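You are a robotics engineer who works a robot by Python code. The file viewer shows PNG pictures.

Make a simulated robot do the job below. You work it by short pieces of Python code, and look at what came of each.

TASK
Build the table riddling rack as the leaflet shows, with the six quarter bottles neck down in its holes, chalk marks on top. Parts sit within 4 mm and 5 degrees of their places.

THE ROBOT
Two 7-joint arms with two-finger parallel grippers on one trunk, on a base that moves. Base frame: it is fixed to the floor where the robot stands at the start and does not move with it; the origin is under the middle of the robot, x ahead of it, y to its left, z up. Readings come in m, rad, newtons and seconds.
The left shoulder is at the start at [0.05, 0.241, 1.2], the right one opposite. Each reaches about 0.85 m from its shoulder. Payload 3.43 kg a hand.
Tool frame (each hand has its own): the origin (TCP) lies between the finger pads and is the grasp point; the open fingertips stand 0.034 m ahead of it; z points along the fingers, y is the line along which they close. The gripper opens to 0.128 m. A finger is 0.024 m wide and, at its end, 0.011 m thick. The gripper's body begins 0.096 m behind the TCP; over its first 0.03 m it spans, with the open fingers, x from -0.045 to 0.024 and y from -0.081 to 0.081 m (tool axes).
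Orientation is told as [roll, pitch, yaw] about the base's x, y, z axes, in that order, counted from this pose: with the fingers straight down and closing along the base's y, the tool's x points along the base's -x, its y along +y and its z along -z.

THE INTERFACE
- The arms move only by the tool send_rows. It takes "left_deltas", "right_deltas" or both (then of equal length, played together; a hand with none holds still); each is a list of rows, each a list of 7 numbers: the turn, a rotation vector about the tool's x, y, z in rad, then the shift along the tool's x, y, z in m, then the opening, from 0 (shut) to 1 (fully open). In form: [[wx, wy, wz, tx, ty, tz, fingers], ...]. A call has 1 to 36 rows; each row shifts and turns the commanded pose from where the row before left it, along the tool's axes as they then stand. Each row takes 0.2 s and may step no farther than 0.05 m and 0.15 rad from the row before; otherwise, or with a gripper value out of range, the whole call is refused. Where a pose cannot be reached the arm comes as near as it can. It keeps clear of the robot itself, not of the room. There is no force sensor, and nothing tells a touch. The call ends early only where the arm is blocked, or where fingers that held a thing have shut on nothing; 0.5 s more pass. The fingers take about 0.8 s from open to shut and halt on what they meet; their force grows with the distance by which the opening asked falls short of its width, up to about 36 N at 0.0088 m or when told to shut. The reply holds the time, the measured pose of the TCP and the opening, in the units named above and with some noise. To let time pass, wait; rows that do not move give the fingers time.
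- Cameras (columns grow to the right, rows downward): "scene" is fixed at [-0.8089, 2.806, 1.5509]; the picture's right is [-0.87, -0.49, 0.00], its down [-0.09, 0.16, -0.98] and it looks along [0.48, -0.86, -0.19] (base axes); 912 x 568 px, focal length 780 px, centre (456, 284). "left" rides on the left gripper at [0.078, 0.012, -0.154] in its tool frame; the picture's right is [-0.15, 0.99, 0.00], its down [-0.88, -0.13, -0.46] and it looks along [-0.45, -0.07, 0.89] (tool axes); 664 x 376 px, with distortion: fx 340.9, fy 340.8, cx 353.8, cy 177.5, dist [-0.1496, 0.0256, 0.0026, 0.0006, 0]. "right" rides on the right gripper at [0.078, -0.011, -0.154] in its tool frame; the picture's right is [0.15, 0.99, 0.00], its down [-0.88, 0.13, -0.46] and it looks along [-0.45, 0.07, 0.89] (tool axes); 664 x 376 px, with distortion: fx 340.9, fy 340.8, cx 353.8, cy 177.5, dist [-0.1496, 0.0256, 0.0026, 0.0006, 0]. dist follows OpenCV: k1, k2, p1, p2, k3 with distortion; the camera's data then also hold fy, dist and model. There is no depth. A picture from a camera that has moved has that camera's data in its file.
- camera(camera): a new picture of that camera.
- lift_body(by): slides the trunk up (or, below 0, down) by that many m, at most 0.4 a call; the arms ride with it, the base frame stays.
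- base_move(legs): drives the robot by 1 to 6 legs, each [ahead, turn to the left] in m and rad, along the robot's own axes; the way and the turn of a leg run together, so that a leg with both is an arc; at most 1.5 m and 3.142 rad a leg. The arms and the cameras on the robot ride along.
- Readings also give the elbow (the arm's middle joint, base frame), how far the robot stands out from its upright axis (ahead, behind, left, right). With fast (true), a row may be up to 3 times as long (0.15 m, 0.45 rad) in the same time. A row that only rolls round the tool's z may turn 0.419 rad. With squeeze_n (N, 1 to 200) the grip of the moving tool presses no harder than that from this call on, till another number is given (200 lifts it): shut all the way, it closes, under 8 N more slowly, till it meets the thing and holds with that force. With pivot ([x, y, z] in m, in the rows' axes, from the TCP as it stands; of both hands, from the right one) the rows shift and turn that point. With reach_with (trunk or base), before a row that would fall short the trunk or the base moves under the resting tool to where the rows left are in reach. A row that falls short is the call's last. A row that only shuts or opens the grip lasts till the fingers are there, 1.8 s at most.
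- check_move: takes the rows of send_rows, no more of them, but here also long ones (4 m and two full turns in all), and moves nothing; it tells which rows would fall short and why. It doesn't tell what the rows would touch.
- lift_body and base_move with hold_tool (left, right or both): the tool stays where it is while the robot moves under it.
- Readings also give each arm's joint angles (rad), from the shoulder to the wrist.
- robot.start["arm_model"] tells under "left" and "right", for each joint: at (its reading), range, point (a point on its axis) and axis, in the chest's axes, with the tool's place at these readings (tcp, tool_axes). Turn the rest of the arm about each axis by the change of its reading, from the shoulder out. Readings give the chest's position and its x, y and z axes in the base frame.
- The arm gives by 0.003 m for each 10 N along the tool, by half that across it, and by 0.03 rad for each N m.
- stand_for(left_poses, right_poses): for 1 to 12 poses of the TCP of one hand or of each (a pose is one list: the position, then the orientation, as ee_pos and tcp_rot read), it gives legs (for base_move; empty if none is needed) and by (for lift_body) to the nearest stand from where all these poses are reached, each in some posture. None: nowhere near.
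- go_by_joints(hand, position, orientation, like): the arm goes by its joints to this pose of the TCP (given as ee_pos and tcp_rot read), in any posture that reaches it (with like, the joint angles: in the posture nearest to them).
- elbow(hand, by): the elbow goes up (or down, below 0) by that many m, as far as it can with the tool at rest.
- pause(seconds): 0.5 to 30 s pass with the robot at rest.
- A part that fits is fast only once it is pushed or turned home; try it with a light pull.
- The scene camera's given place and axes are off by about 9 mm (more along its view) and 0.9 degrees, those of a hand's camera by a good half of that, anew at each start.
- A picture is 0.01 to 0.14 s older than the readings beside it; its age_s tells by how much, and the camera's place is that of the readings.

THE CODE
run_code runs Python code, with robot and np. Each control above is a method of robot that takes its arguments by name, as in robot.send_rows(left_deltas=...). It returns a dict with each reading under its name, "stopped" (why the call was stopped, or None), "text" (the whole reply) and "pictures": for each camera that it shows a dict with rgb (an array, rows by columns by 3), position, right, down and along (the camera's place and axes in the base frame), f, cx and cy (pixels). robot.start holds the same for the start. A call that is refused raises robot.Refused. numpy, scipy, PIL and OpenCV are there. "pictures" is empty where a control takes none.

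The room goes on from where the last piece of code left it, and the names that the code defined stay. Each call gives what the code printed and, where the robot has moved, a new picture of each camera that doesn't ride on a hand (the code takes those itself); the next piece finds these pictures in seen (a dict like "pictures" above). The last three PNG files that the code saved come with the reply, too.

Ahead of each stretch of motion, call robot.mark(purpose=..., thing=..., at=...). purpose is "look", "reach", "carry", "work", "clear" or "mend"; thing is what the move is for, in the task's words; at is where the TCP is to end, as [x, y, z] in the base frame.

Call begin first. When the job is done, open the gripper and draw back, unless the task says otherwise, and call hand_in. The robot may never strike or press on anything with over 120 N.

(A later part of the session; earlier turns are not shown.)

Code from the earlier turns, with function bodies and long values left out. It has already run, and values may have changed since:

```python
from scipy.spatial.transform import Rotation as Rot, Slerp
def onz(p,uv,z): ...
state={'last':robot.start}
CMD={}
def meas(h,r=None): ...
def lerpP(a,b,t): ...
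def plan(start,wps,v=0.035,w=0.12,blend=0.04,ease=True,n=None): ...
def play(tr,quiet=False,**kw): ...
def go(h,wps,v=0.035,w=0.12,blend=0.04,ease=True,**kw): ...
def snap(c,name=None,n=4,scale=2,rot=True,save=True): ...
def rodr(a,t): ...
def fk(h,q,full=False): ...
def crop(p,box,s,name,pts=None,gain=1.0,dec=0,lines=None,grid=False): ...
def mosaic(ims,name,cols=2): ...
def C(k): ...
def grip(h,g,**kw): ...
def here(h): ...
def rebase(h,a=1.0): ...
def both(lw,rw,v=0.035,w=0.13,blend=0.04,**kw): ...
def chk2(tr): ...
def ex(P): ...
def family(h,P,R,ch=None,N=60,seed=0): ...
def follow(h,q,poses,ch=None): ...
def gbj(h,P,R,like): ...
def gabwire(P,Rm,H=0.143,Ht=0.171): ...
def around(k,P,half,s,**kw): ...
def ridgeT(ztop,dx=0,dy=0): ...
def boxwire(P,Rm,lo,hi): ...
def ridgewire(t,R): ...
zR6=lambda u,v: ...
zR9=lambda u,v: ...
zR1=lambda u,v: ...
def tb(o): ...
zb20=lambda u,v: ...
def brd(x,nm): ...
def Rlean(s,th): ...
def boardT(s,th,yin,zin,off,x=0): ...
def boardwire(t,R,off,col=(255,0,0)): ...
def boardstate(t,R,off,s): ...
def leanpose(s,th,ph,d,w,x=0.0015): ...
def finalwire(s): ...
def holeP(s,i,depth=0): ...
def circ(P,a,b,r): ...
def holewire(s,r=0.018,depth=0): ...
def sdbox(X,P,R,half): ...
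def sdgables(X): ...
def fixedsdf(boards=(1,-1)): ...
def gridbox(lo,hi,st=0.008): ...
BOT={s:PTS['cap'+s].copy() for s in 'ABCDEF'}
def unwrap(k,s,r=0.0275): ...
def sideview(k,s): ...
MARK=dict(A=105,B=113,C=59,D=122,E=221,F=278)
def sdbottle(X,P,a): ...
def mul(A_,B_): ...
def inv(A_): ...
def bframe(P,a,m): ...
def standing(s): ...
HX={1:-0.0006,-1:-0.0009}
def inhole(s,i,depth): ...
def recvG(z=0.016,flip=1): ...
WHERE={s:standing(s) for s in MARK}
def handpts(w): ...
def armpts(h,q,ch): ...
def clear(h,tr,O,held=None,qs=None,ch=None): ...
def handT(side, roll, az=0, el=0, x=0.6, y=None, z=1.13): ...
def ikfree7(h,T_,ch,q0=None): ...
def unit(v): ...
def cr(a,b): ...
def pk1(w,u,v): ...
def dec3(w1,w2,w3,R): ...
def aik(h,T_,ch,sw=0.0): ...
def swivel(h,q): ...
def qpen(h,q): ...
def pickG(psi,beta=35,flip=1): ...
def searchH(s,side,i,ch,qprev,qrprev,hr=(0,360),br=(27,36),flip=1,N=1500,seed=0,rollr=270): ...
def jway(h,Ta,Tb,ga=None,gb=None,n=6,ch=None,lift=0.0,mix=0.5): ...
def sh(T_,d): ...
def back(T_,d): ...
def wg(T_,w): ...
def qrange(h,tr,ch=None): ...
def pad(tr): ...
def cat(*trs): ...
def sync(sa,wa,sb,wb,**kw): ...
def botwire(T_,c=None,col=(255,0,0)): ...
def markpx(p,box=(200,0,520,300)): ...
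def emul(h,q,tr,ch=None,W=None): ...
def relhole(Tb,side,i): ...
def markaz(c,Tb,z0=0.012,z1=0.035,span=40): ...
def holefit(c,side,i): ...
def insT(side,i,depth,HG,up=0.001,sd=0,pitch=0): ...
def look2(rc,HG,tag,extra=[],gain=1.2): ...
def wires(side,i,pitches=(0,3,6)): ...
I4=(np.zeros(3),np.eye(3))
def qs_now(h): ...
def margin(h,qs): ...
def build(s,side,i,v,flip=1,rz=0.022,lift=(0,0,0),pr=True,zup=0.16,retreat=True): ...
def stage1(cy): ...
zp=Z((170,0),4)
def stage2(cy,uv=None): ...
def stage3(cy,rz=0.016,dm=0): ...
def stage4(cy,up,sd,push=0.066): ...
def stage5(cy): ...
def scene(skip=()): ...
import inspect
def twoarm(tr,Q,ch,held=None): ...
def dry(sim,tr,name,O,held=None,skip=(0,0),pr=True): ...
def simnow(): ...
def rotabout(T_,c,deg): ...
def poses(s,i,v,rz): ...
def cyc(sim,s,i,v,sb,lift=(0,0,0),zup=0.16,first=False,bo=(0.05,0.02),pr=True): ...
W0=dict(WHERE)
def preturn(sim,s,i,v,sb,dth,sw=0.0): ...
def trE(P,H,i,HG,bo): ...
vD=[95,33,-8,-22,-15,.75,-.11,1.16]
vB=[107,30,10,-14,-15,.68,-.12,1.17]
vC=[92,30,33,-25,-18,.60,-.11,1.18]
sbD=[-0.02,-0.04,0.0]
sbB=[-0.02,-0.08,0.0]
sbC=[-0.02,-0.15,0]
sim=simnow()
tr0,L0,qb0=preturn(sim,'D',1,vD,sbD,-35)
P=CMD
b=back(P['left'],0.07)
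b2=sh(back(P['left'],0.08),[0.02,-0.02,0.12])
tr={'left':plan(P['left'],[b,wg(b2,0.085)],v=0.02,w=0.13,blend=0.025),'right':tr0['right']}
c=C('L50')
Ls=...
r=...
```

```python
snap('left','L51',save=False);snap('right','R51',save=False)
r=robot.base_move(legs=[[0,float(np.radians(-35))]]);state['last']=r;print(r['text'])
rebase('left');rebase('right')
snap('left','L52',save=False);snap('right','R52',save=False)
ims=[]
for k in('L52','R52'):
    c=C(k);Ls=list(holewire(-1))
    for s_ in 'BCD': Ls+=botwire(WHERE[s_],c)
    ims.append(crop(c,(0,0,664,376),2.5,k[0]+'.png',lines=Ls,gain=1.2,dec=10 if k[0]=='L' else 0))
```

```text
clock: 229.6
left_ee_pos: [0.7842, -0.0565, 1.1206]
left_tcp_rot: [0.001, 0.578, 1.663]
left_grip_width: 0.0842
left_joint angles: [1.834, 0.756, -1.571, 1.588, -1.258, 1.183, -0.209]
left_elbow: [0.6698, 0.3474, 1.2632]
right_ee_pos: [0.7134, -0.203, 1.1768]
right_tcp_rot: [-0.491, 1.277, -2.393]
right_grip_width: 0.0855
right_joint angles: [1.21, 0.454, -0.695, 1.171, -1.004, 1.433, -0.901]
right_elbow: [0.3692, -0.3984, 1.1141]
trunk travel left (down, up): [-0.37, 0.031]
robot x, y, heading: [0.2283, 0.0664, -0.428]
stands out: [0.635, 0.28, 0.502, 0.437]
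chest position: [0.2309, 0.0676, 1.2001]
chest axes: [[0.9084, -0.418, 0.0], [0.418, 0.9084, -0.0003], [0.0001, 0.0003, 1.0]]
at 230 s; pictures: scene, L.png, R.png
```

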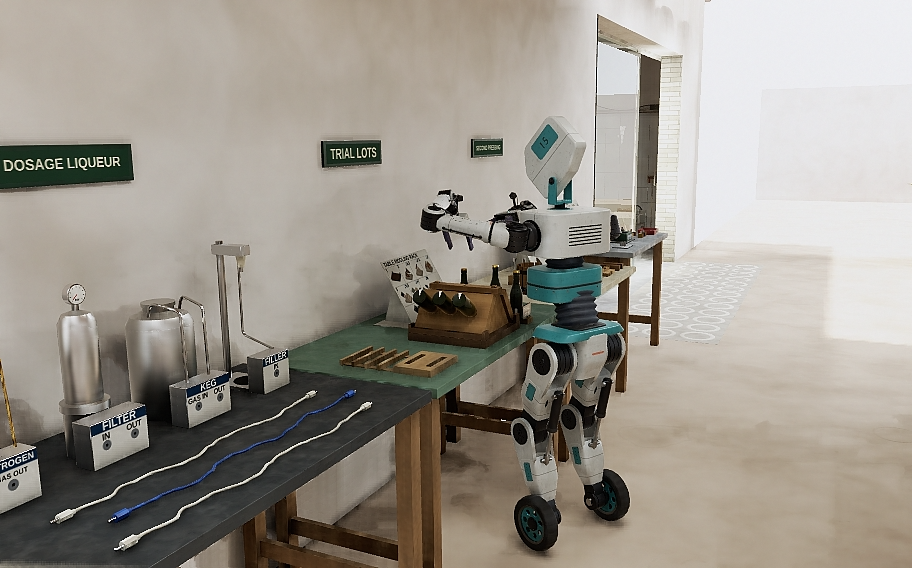

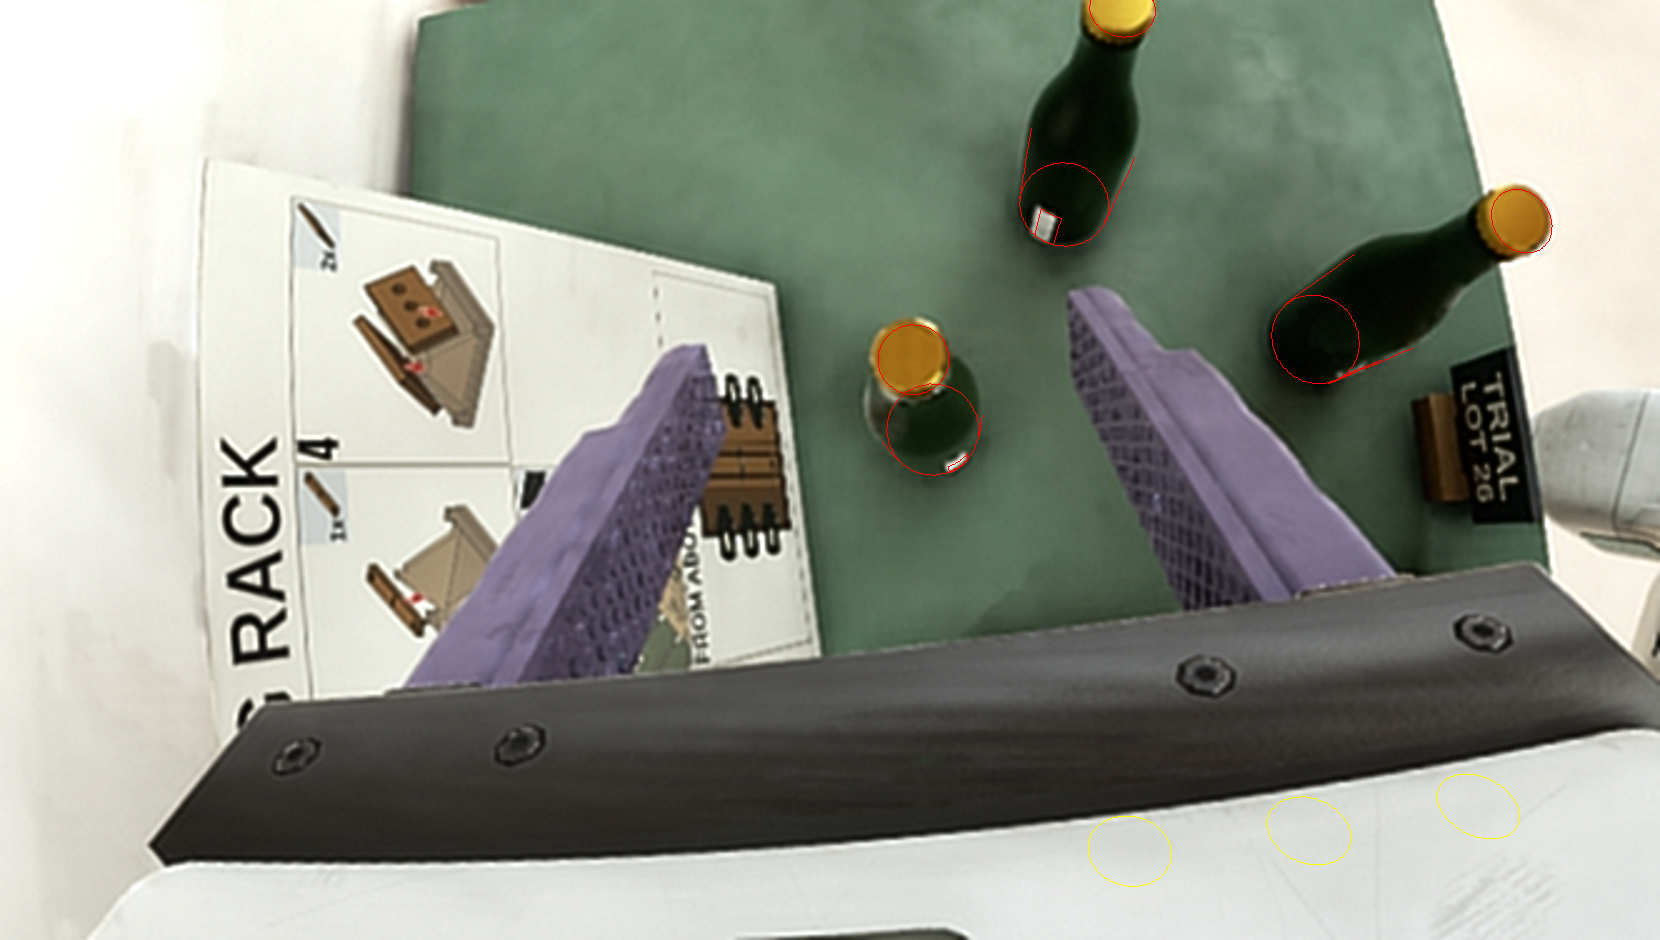

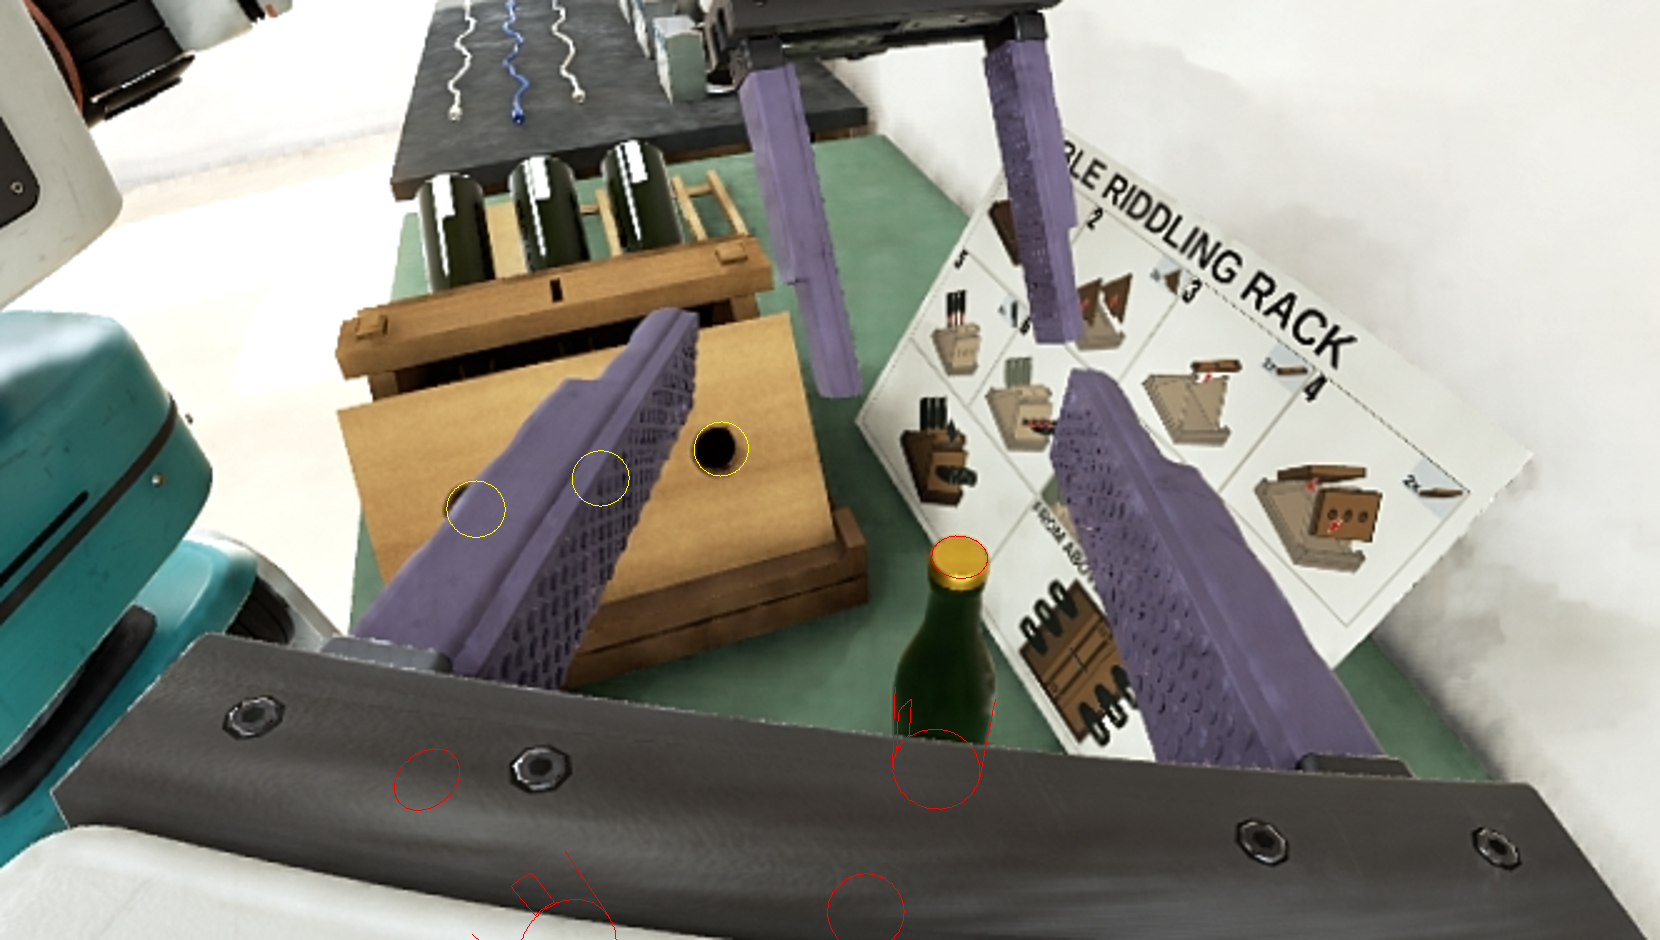

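```python
def stA(cy):
    tA=cy['tA'];t2=plan(tA['left'][-1],[wg(cy['Tp'],0.072)],v=0.028)
    if not chk2(cat(tA,{'left':t2})): return False
    robot.mark(purpose='reach',thing='quarter bottle',at=[float(x) for x in cy['Tp'][0]])
    r=play(dict(tA));print(r['left_elbow'],r['right_elbow'])
    k=cy['s']+'pre';snap('left',k,save=False);snap('right',k+'R',save=False);c=C(k)
    crop(c,(170,0,550,310),4,'a.png',lines=botwire(standing(cy['s']),c),gain=1.4,dec=10);markaz(c,standing(cy['s']));return True
def stB(cy,uv=None):
    s,pk,rc,G,H=cy['s'],'left','right',cy['G'],cy['H']
    if uv is not None: BOT[s][:2]=onz(C(s+'pre'),zp(*uv),1.0005)[:2];WHERE[s]=standing(s);print(BOT[s])
    Tp=mul(standing(s),G);rebase(pk,0.6)
    r=go(pk,[wg(Tp,0.072)],v=0.028)
    if r['stopped'] or np.abs(meas(pk)[0]-Tp[0]).max()>0.005: return False
    r=grip(pk,0)
    snap(pk,s+'g',save=False);c=C(s+'g');Ga=mul(inv(standing(s)),(c['tcp'],c['R']));d=Ga[0]-G[0];d-=G[1][:,1]*(d@G[1][:,1]);cy['Ga']=(G[0]+d,G[1]);print('grasp offset',d)
    if not 0.052<r[pk+'_grip_width']<0.057: return False
    t3=plan(CMD[pk],cy['w3'],v=0.04,w=0.13,blend=0.03);ta=plan(CMD[rc],[cy['app']],v=0.03);tr={pk:t3,rc:[list(CMD[rc])]*(len(t3)-len(ta))+ta}
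    if not chk2(tr): return False
    robot.mark(purpose='carry',thing='quarter bottle',at=[float(x) for x in t3[-1][0]])
    r=play(tr);print(r[pk+'_elbow'])
    snap(pk,s+'h1',save=False);snap(rc,s+'h2',save=False);c,cl=C(s+'h1'),C(s+'h2');Tb=mul((c['tcp'],c['R']),inv(cy['Ga']));cy['Tb']=Tb
    mosaic([crop(c,(180,0,540,310),2.6,None,lines=botwire(Tb,c),gain=1.2,dec=10),crop(cl,(295,60,415,175),7,None,lines=botwire(Tb,cl),gain=1.2)],'a.png');markaz(cl,Tb);return True
def stC(cy,dm=0,dp=(0,0,0)):
    s,pk,rc,side,i=cy['s'],'left','right',-1,cy['i'];Tb=mul(cy['Tb'],(np.array(dp,float),rodr([0,0,1],np.radians(dm))));RG=recvG(cy['rz'])
    rebase(rc,0.6);robot.mark(purpose='reach',thing='quarter bottle',at=[float(x) for x in mul(Tb,RG)[0]])
    r=go(rc,[wg(mul(Tb,RG),0.07)],v=0.028);e=mul(inv(Tb),here(rc))[0]-RG[0];print('recv err',e)
    if r['stopped'] or np.abs(e).max()>0.004: return False
    r=grip(rc,0)
    if not 0.052<r[rc+'_grip_width']<0.057: return False
    HG=mul(inv(here(rc)),mul(mul(here(pk),inv(cy['Ga'])),(np.array(dp,float),np.eye(3))));print('HG',HG[0],np.degrees(Rot.from_matrix(HG[1]).as_rotvec()));HG=(np.array([HG[0][0]*0.7,0,HG[0][2]]),np.eye(3))
    robot.mark(purpose='clear',thing='quarter bottle',at=[float(x) for x in back(CMD[pk],0.08)[0]])
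    r=grip(pk,0.085/0.128)
    snap(rc,s+'m',save=False);c=C(s+'m');m=markaz(c,mul((c['tcp'],c['R']),HG))
    if abs(m)<8: HG=(HG[0],rodr([0,0,1],np.radians(m)))
    cy['HG']=HG;rebase(rc,0.5)
    tr=cat(trE({h:list(CMD[h]) for h in CMD},cy['H'],i,HG,cy['bo']))
    if not chk2(tr): return False
    robot.mark(purpose='carry',thing='quarter bottle',at=[float(x) for x in insT(side,i,0.061,HG)[0]])
    r=play(tr)
    Tb=look2(rc,HG,s+'1',holewire(side));relhole(Tb,side,i);a=C(s+'1a');markaz(a,Tb)
    Ls=botwire(Tb,a)+holewire(-1)+[(circ(Tb[0]+Tb[1][:,2]*.194,Tb[1][:,0],Tb[1][:,1],.0145),(0,255,255))]
    mosaic([crop(a,(325,60,380,105),13,None,gain=1.5),crop(a,(325,60,380,105),13,None,gain=1.5,lines=Ls)],'b.png');return True
cy=cyc(simnow(),'D',1,vD,sbD,first=True,bo=(0.08,0.0))
print(stA(cy))
```

```text
D reach 6 rows; two-arm (0.094, 'hh', 4)
    l [ 1.63  0.77 -1.68  1.66 -1.42  0.94 -0.21] marg 0.85 q6 0.94 dq 0.06  {'hand': (0.029, 'bottleD', 3), 'arm': (0.149, 'ridge', 5)}
down 6 rows; two-arm (0.095, 'hh', 0)
    l [ 1.46  0.65 -1.75  1.52 -1.52  0.75 -0.23] marg 0.82 q6 0.75 dq 0.05  {'hand': (0.05, 'leaflet', 5), 'arm': (0.076, 'ridge', 5)}
carry 26 rows; two-arm (0.034, 'bottle-hand', 25)
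    l [ 1.61  1.11 -1.6   1.69 -0.41  0.75  1.57] marg 0.82 q6 0.75 dq 0.08  {'hand': (0.089, 'ridge', 23), 'held': (0.079, 'table', 0), 'arm': (0.133, 'ridge', 0)}
    r [ 1.22  0.39 -0.73  1.18 -1.04  1.36 -0.87] marg 0.58 q6 1.36 dq 0.02  {'hand': (0.156, 'bottleC', 25), 'arm': (0.223, 'bottleC', 25)}
recv 5 rows; two-arm (0.009, 'hh', 4)
    r [ 1.2   0.27 -0.8   1.2  -1.12  1.22 -0.84] marg 0.66 q6 1.22 dq 0.04  {'hand': (0.136, 'bottleC', 4), 'arm': (0.17, 'bottleC', 4)}
to hover 10 rows; two-arm (0.016, 'bottle-hand', 1)
    l [ 1.65  1.27 -1.57  1.65 -0.38  0.95  1.54] marg 0.83 q6 0.77 dq 0.06  {'hand': (0.089, 'ridge', 1), 'arm': (0.144, 'bottleF', 2)}
    r [ 1.22  0.12 -0.99  1.01 -1.24  1.52 -1.25] marg 0.43 q6 1.22 dq 0.09  {'hand': (0.067, 'bottleC', 8), 'held': (0.04, 'gables', 9), 'arm': (0.103, 'bottleC', 9)}
insert 6 rows; two-arm (0.067, 'hh', 5)
    r [ 1.15  0.04 -1.05  1.04 -1.3   1.4  -1.23] marg 0.44 q6 1.4 dq 0.03  {'hand': (0.067, 'bottleC', 0), 'held': (0.02, 'gables', 3), 'arm': (0.066, 'bottleC', 5)}
12 every row is in reach
left pos [ 0.78   -0.062   0.9933] rpy [ 0.1 33.1 95.2] grip 0.0842 err mm [-2.3 -0.1 -1.7] deg [-0.12  0.04  0.19] q [ 1.61  0.78 -1.66  1.67 -1.44  0.95 -0.2 ]
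[0.6712, 0.3508, 1.2096] [0.3692, -0.3984, 1.1141]
mark from -12.5 to 13.8
True
at 231 s; pictures: scene, a.png
```

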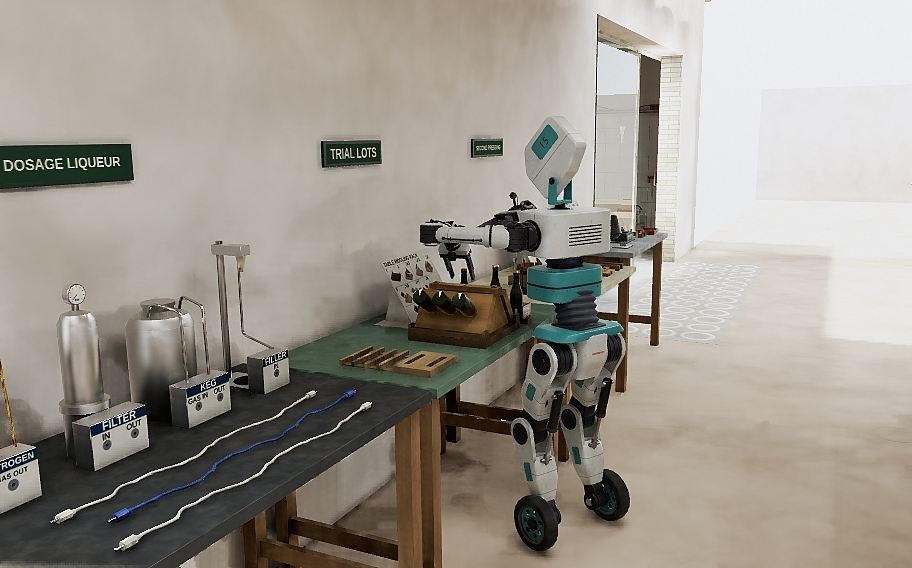

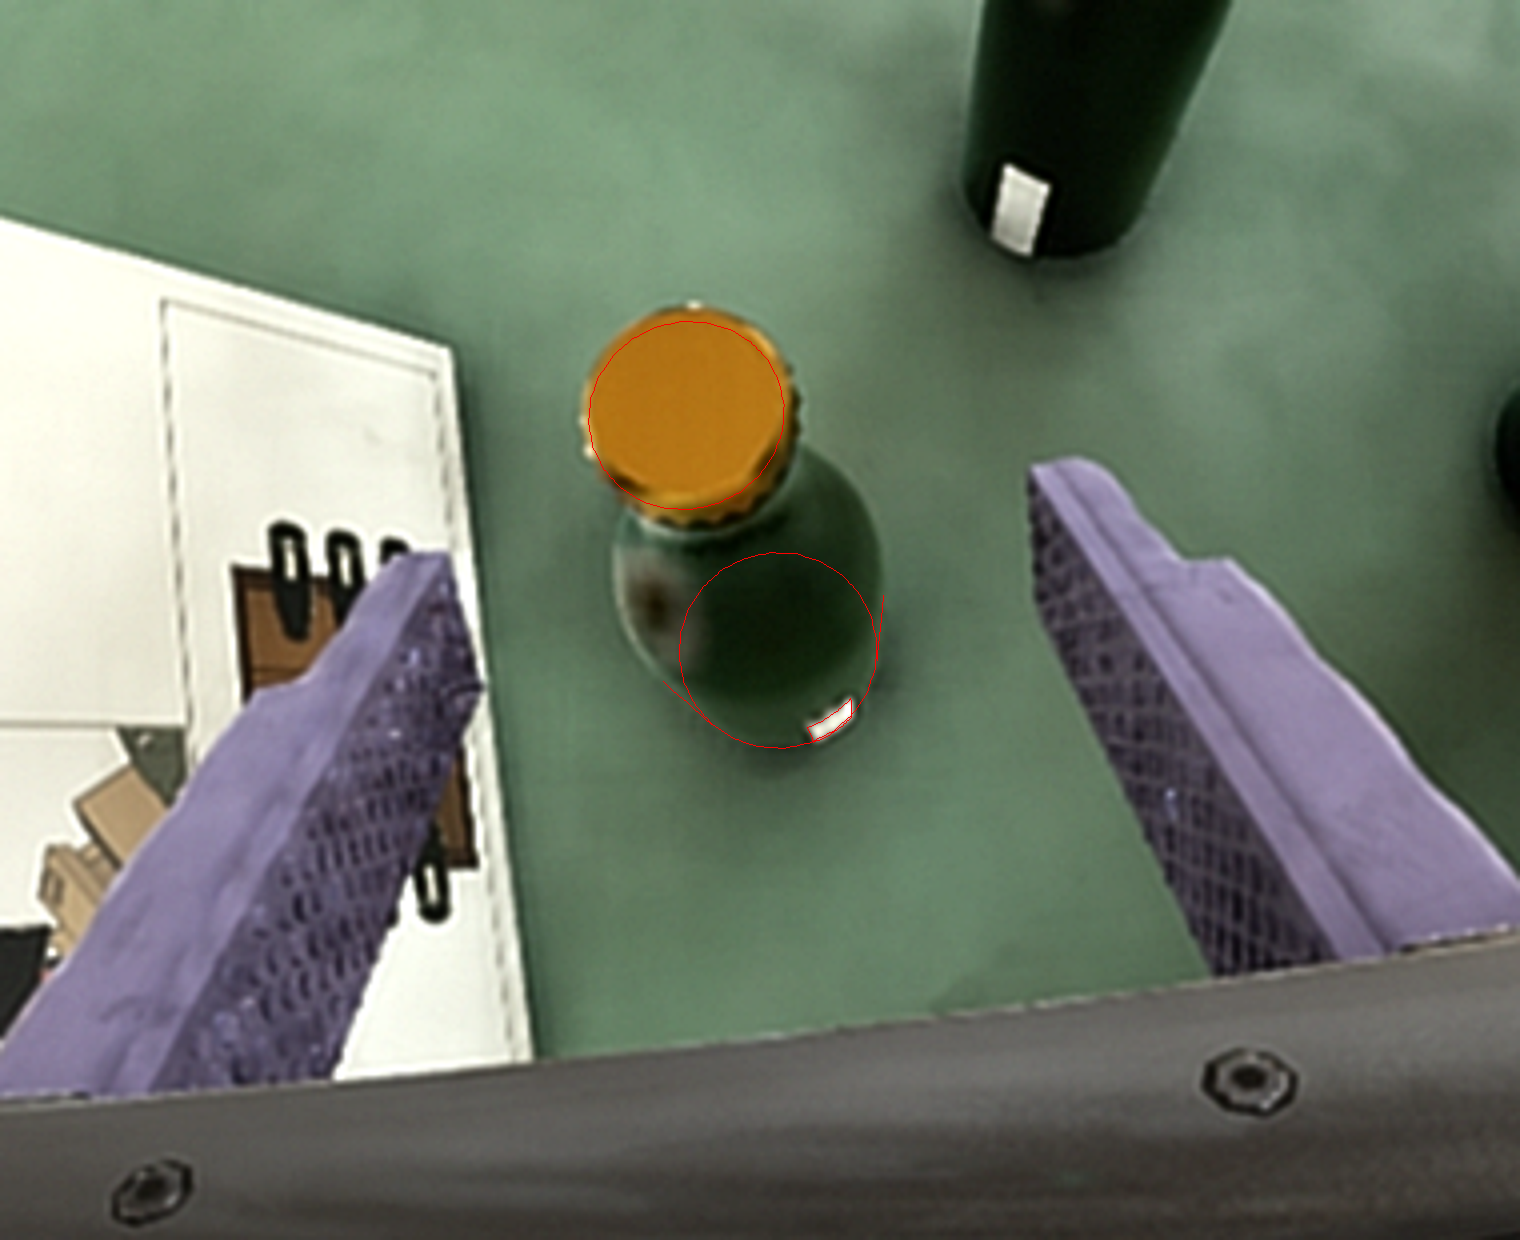

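```python
markaz(C('Dpre'),standing('C'));print(stB(cy,(688,406)))
```

```text
mark from -16.2 to 11.0
[ 0.7849 -0.0966  1.0014]
left pos [ 0.7866 -0.0888  0.8931] rpy [ 0.5 32.8 94.9] grip 0.0716 err mm [2.3 1.3 0. ] deg [ 0.19  0.4  -0.31] q [ 1.44  0.65 -1.72  1.51 -1.51  0.78 -0.26]
left pos [ 0.7865 -0.0891  0.8935] rpy [ 0.  32.7 94.7] grip 0.0541 err mm [2.2 1.  0.4] deg [ 0.28  0.02 -0.29] q [ 1.45  0.65 -1.73  1.51 -1.52  0.78 -0.25]
grasp offset [ 0.0004 -0.0002  0.0005]
26 every row is in reach
left pos [ 0.7782 -0.0227  1.1424] rpy [  48.1  -65.1 -149.2] grip 0.0541 err mm [ 1.1 -0.1  0.5] deg [ 0.05  0.04 -0.42] q [ 1.63  1.1  -1.6   1.67 -0.41  0.77  1.57]
right pos [ 0.7303 -0.1697  1.1768] rpy [ -28.2   73.2 -137.7] grip 0.0855 err mm [-0.1 -1.1  0.2] deg [0.29 0.02 0.11] q [ 1.23  0.39 -0.72  1.18 -1.04  1.36 -0.87]
[0.6292, 0.4452, 1.2024]
mark from -11.0 to 14.3
True
at 240 s; pictures: scene, a.png
```

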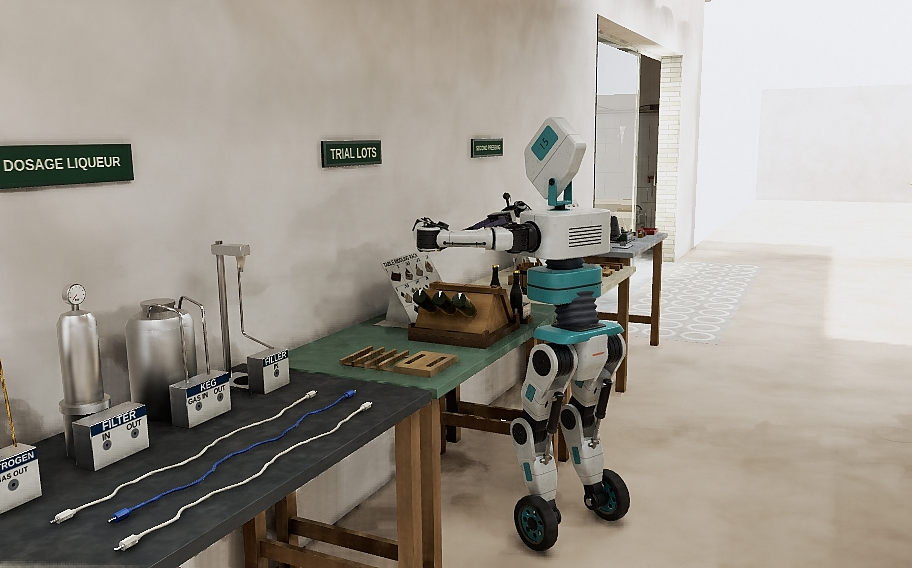

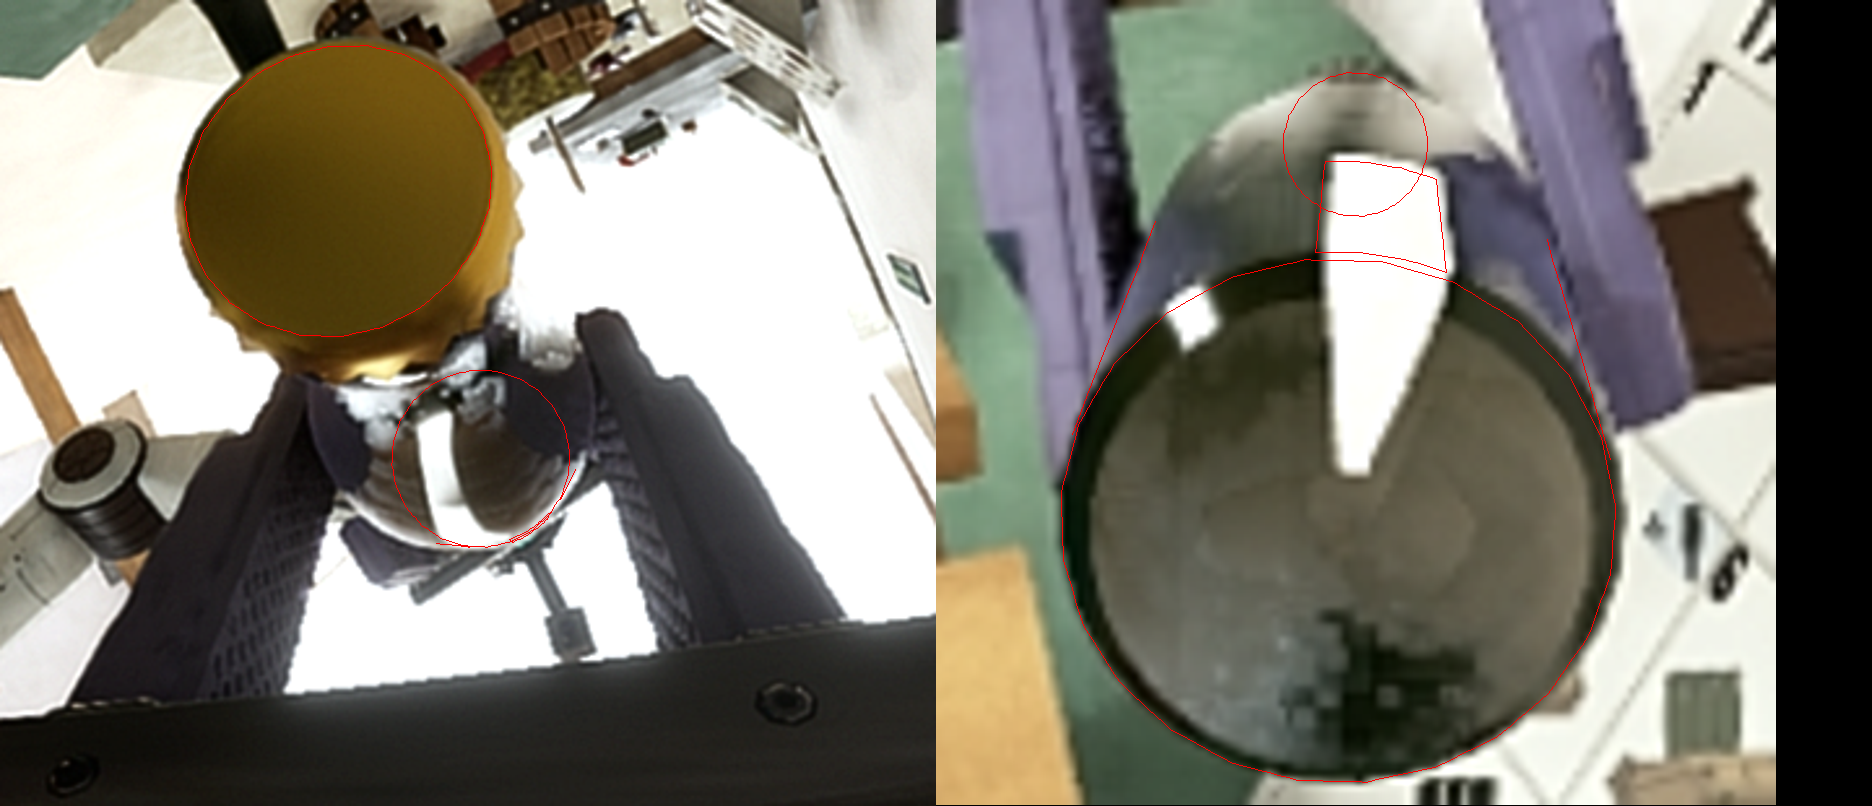

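```python
MARK['C']=56.5
print(stC(cy,1.0))
```

```text
right pos [ 0.7542 -0.0975  1.1561] rpy [ -30.2   72.6 -140.4] grip 0.0689 err mm [-1.3 -0.9 -0.1] deg [-0.04 -0.08 -0.08] q [ 1.2   0.27 -0.8   1.21 -1.12  1.22 -0.81]
recv err [-0.0007 -0.0005 -0.0008]
right pos [ 0.7543 -0.0978  1.1561] rpy [ -30.3   72.7 -140.2] grip 0.0545 err mm [-1.2 -1.2 -0.1] deg [ 0.02 -0.11  0.25] q [ 1.21  0.27 -0.8   1.2  -1.12  1.22 -0.82]
HG [ 0.0002  0.0013 -0.0146] [ 0.0109  0.021  -0.9167]
left pos [ 0.7778 -0.0231  1.1422] rpy [  48.  -65. -149.] grip 0.085 err mm [ 0.7 -0.5  0.3] deg [ 0.12  0.01 -0.29] q [ 1.63  1.1  -1.6   1.68 -0.41  0.76  1.57]
mark from -12.8 to 12.5
10 every row is in reach
left pos [0.7911 0.0534 1.1642] rpy [  47.9  -65.  -149. ] grip 0.085 err mm [ 3.5 -0.1 -0.1] deg [ 0.17  0.04 -0.39] q [ 1.65  1.25 -1.56  1.63 -0.38  0.97  1.55]
right pos [ 0.7107 -0.0507  1.026 ] rpy [ -0.3  54.9 -86.8] grip 0.0545 err mm [0.2 1.8 0.3] deg [-0.11  0.06  0.03] q [ 1.23  0.12 -1.    1.02 -1.23  1.52 -1.24]
tip up,side,depth mm [ 1.7 -0.5 -7.4] rot [ 0.02 -0.17 -0.02]
mark from -12.5 to 12.8
True
at 247 s; pictures: scene, a.png, b.png
```

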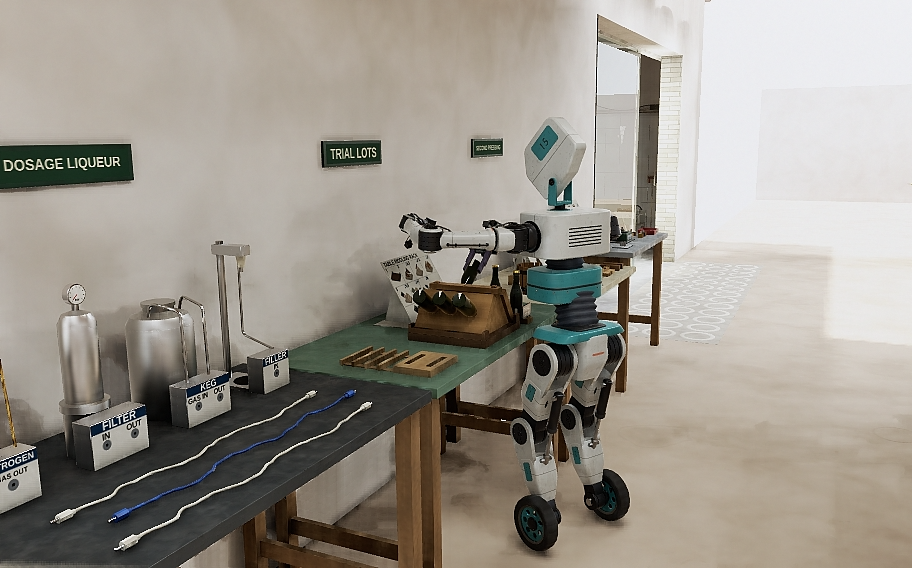

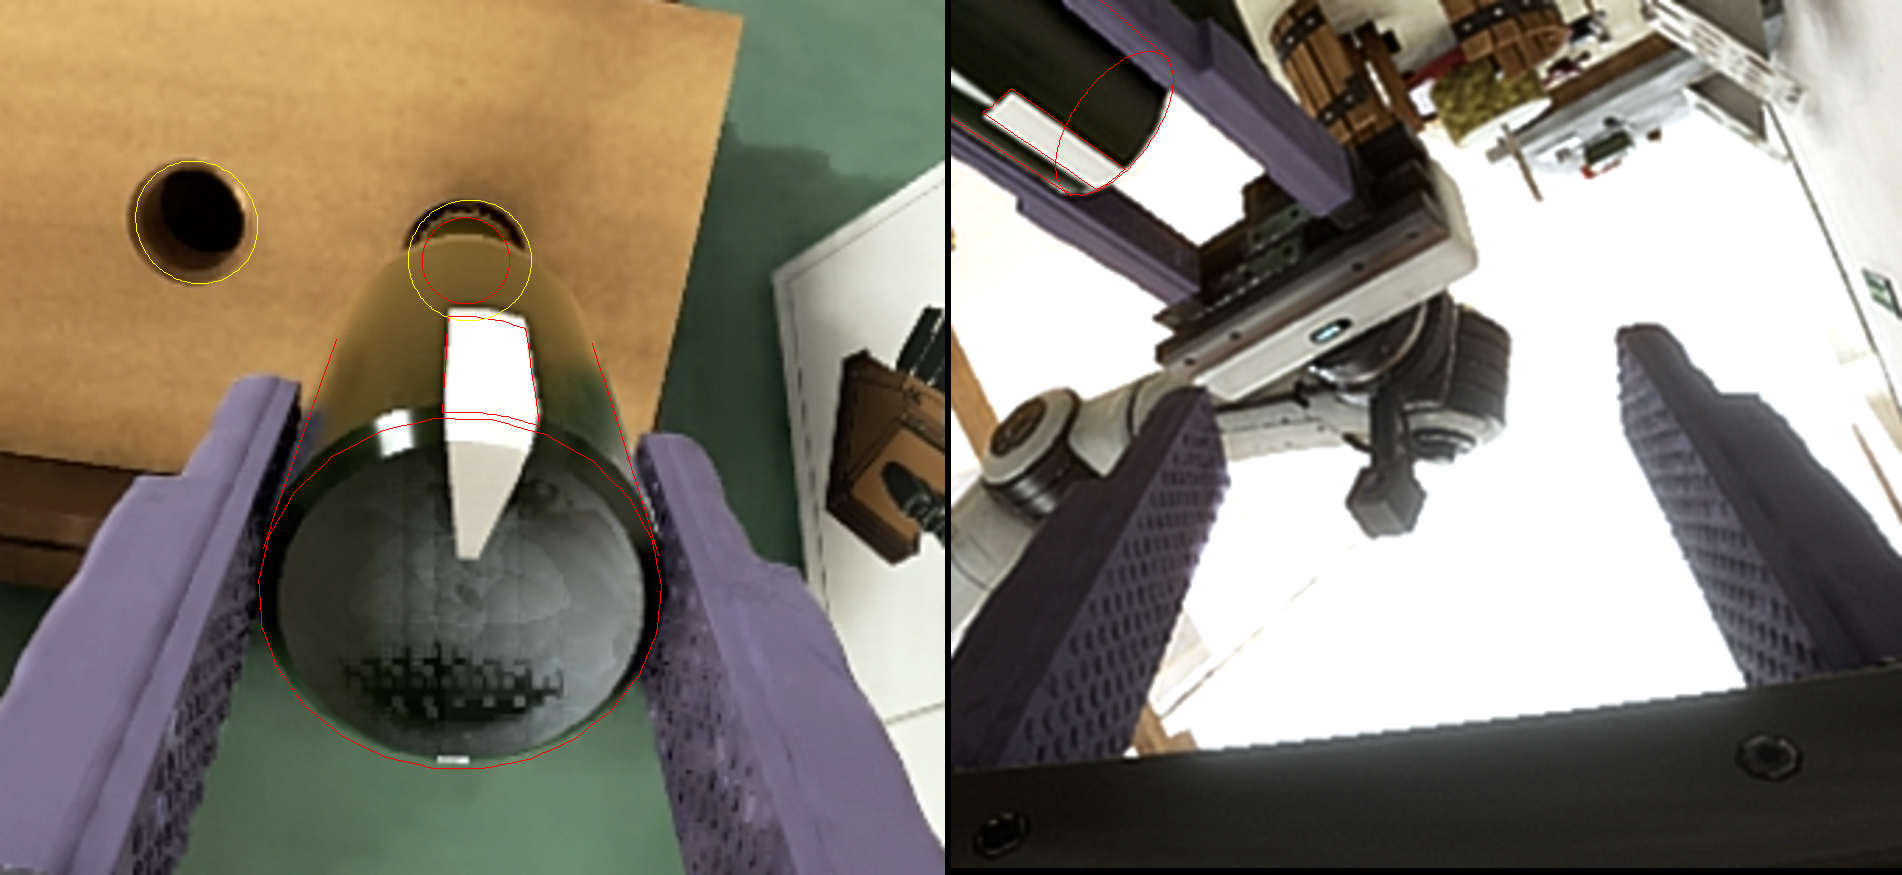

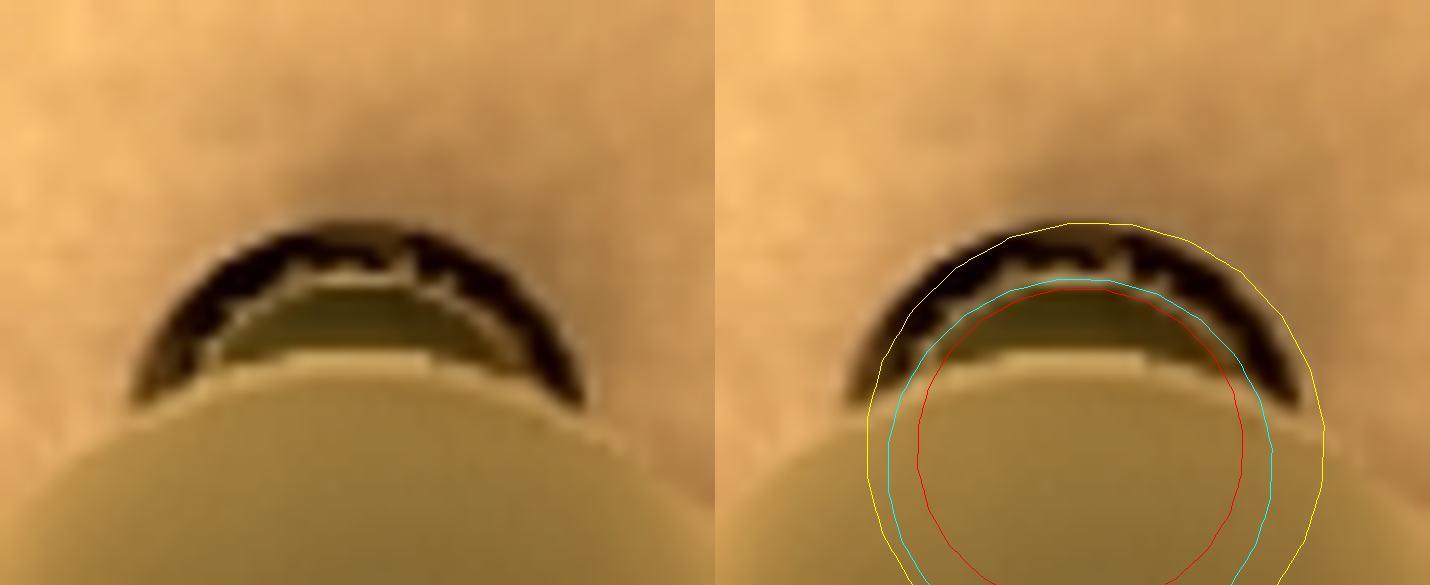

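```python
print(stage4(cy,-0.0013,-0.0005,push=0.065))
```

```text
tip up,side,depth mm [-0.2 -0.3 12.5] rot [ 0.03 -0.15  0.04]
right pos [0.7077 0.0014 0.9859] rpy [ -0.4  55.1 -86.6] grip 0.0545 err mm [ 1.2 -4.2  4.3] deg [0.05 0.13 0.29] q [ 1.16  0.04 -1.05  1.02 -1.28  1.41 -1.24]
tip up,side,depth mm [-1.3 -0.1 59.3] rot [ 0.25  0.01 -0.07]
True
at 250 s; pictures: scene, a.png
```

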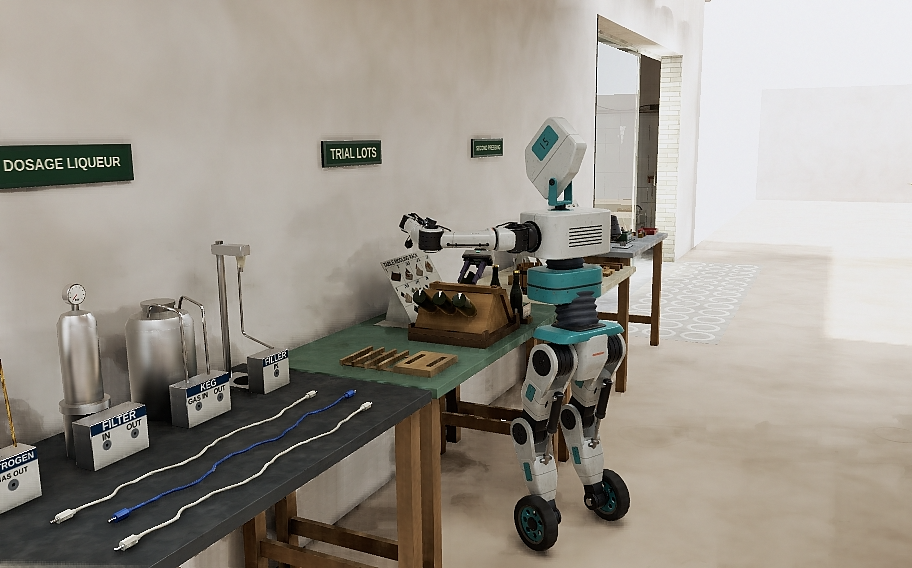

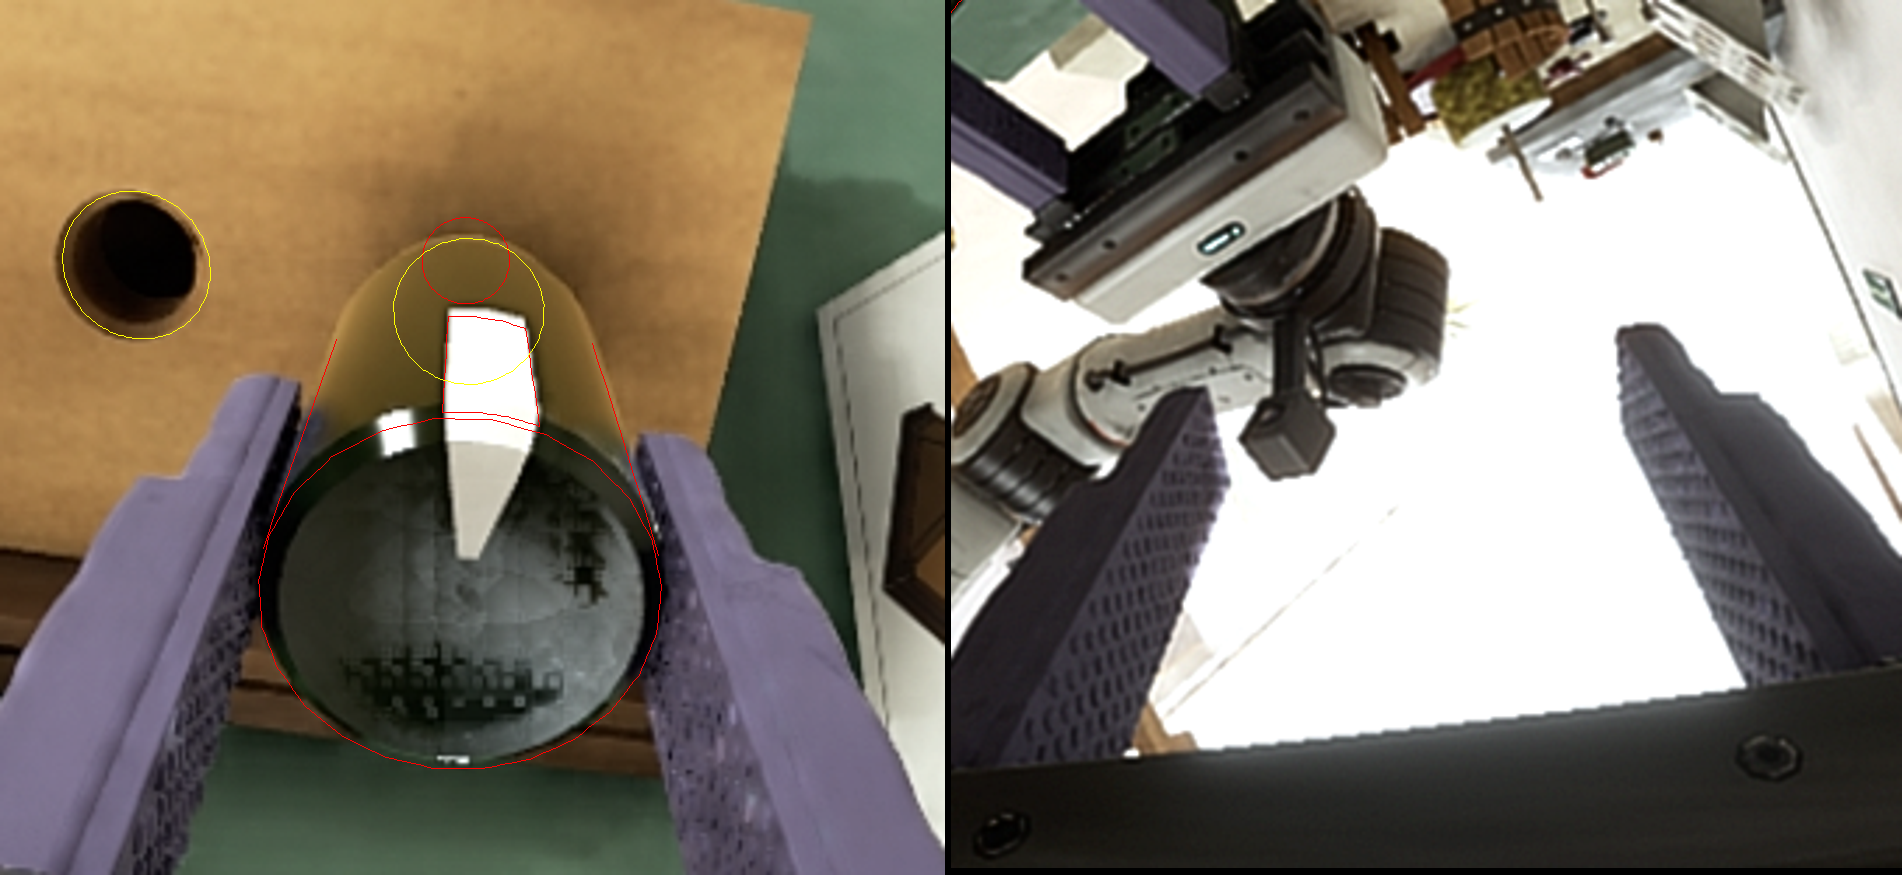

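```python
stage5(cy)
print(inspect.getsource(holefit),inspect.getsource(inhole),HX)
for k in('L50','L52'): markaz(C(k),standing('B'))
cy=cyc(simnow(),'B',0,vB,sbB,bo=(0.08,0.0))
```

```text
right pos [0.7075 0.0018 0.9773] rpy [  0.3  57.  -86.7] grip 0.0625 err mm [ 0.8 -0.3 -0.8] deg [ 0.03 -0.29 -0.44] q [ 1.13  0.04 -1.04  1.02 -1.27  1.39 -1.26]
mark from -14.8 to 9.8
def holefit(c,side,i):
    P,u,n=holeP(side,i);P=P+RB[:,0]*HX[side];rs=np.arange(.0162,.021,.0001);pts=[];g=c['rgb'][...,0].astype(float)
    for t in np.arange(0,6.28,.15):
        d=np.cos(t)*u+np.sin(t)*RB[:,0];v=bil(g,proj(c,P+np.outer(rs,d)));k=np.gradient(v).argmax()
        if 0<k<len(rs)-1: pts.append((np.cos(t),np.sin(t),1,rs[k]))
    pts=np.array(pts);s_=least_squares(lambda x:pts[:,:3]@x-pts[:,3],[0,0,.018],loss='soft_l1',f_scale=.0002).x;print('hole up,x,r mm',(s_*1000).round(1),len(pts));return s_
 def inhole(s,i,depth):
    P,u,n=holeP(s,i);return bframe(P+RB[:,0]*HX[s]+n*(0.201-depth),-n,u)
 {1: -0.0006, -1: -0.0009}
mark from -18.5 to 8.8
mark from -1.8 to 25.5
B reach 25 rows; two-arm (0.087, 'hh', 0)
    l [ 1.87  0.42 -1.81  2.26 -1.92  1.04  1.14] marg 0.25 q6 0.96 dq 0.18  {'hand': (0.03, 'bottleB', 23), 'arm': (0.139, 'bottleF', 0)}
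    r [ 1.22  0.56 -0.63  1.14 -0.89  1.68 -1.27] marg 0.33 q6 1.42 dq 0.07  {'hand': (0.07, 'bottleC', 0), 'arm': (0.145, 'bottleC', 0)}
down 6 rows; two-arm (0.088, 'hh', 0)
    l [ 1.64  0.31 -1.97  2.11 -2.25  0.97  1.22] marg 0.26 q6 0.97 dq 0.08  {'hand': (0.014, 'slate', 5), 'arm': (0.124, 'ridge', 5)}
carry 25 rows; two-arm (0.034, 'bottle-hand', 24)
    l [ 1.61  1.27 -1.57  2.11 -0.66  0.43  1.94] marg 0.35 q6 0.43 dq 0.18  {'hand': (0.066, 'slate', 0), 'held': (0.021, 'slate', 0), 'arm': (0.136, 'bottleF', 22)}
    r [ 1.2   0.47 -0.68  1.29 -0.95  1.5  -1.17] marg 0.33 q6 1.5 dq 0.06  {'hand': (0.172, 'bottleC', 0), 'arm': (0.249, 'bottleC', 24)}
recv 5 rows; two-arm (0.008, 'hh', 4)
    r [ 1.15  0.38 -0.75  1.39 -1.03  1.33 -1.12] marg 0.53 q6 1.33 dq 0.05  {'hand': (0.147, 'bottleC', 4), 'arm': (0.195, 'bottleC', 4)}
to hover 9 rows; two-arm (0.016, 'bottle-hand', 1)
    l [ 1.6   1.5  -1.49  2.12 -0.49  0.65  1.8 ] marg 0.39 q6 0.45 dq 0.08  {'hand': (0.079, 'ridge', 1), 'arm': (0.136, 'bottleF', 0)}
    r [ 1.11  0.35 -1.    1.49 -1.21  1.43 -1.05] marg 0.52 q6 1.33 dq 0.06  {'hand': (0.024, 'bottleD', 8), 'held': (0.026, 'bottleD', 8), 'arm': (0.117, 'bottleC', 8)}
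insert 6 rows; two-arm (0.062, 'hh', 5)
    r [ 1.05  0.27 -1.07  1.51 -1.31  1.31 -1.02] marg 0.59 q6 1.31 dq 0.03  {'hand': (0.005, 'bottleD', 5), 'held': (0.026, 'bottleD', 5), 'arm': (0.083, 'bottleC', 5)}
at 252 s; pictures: scene, a.png
```

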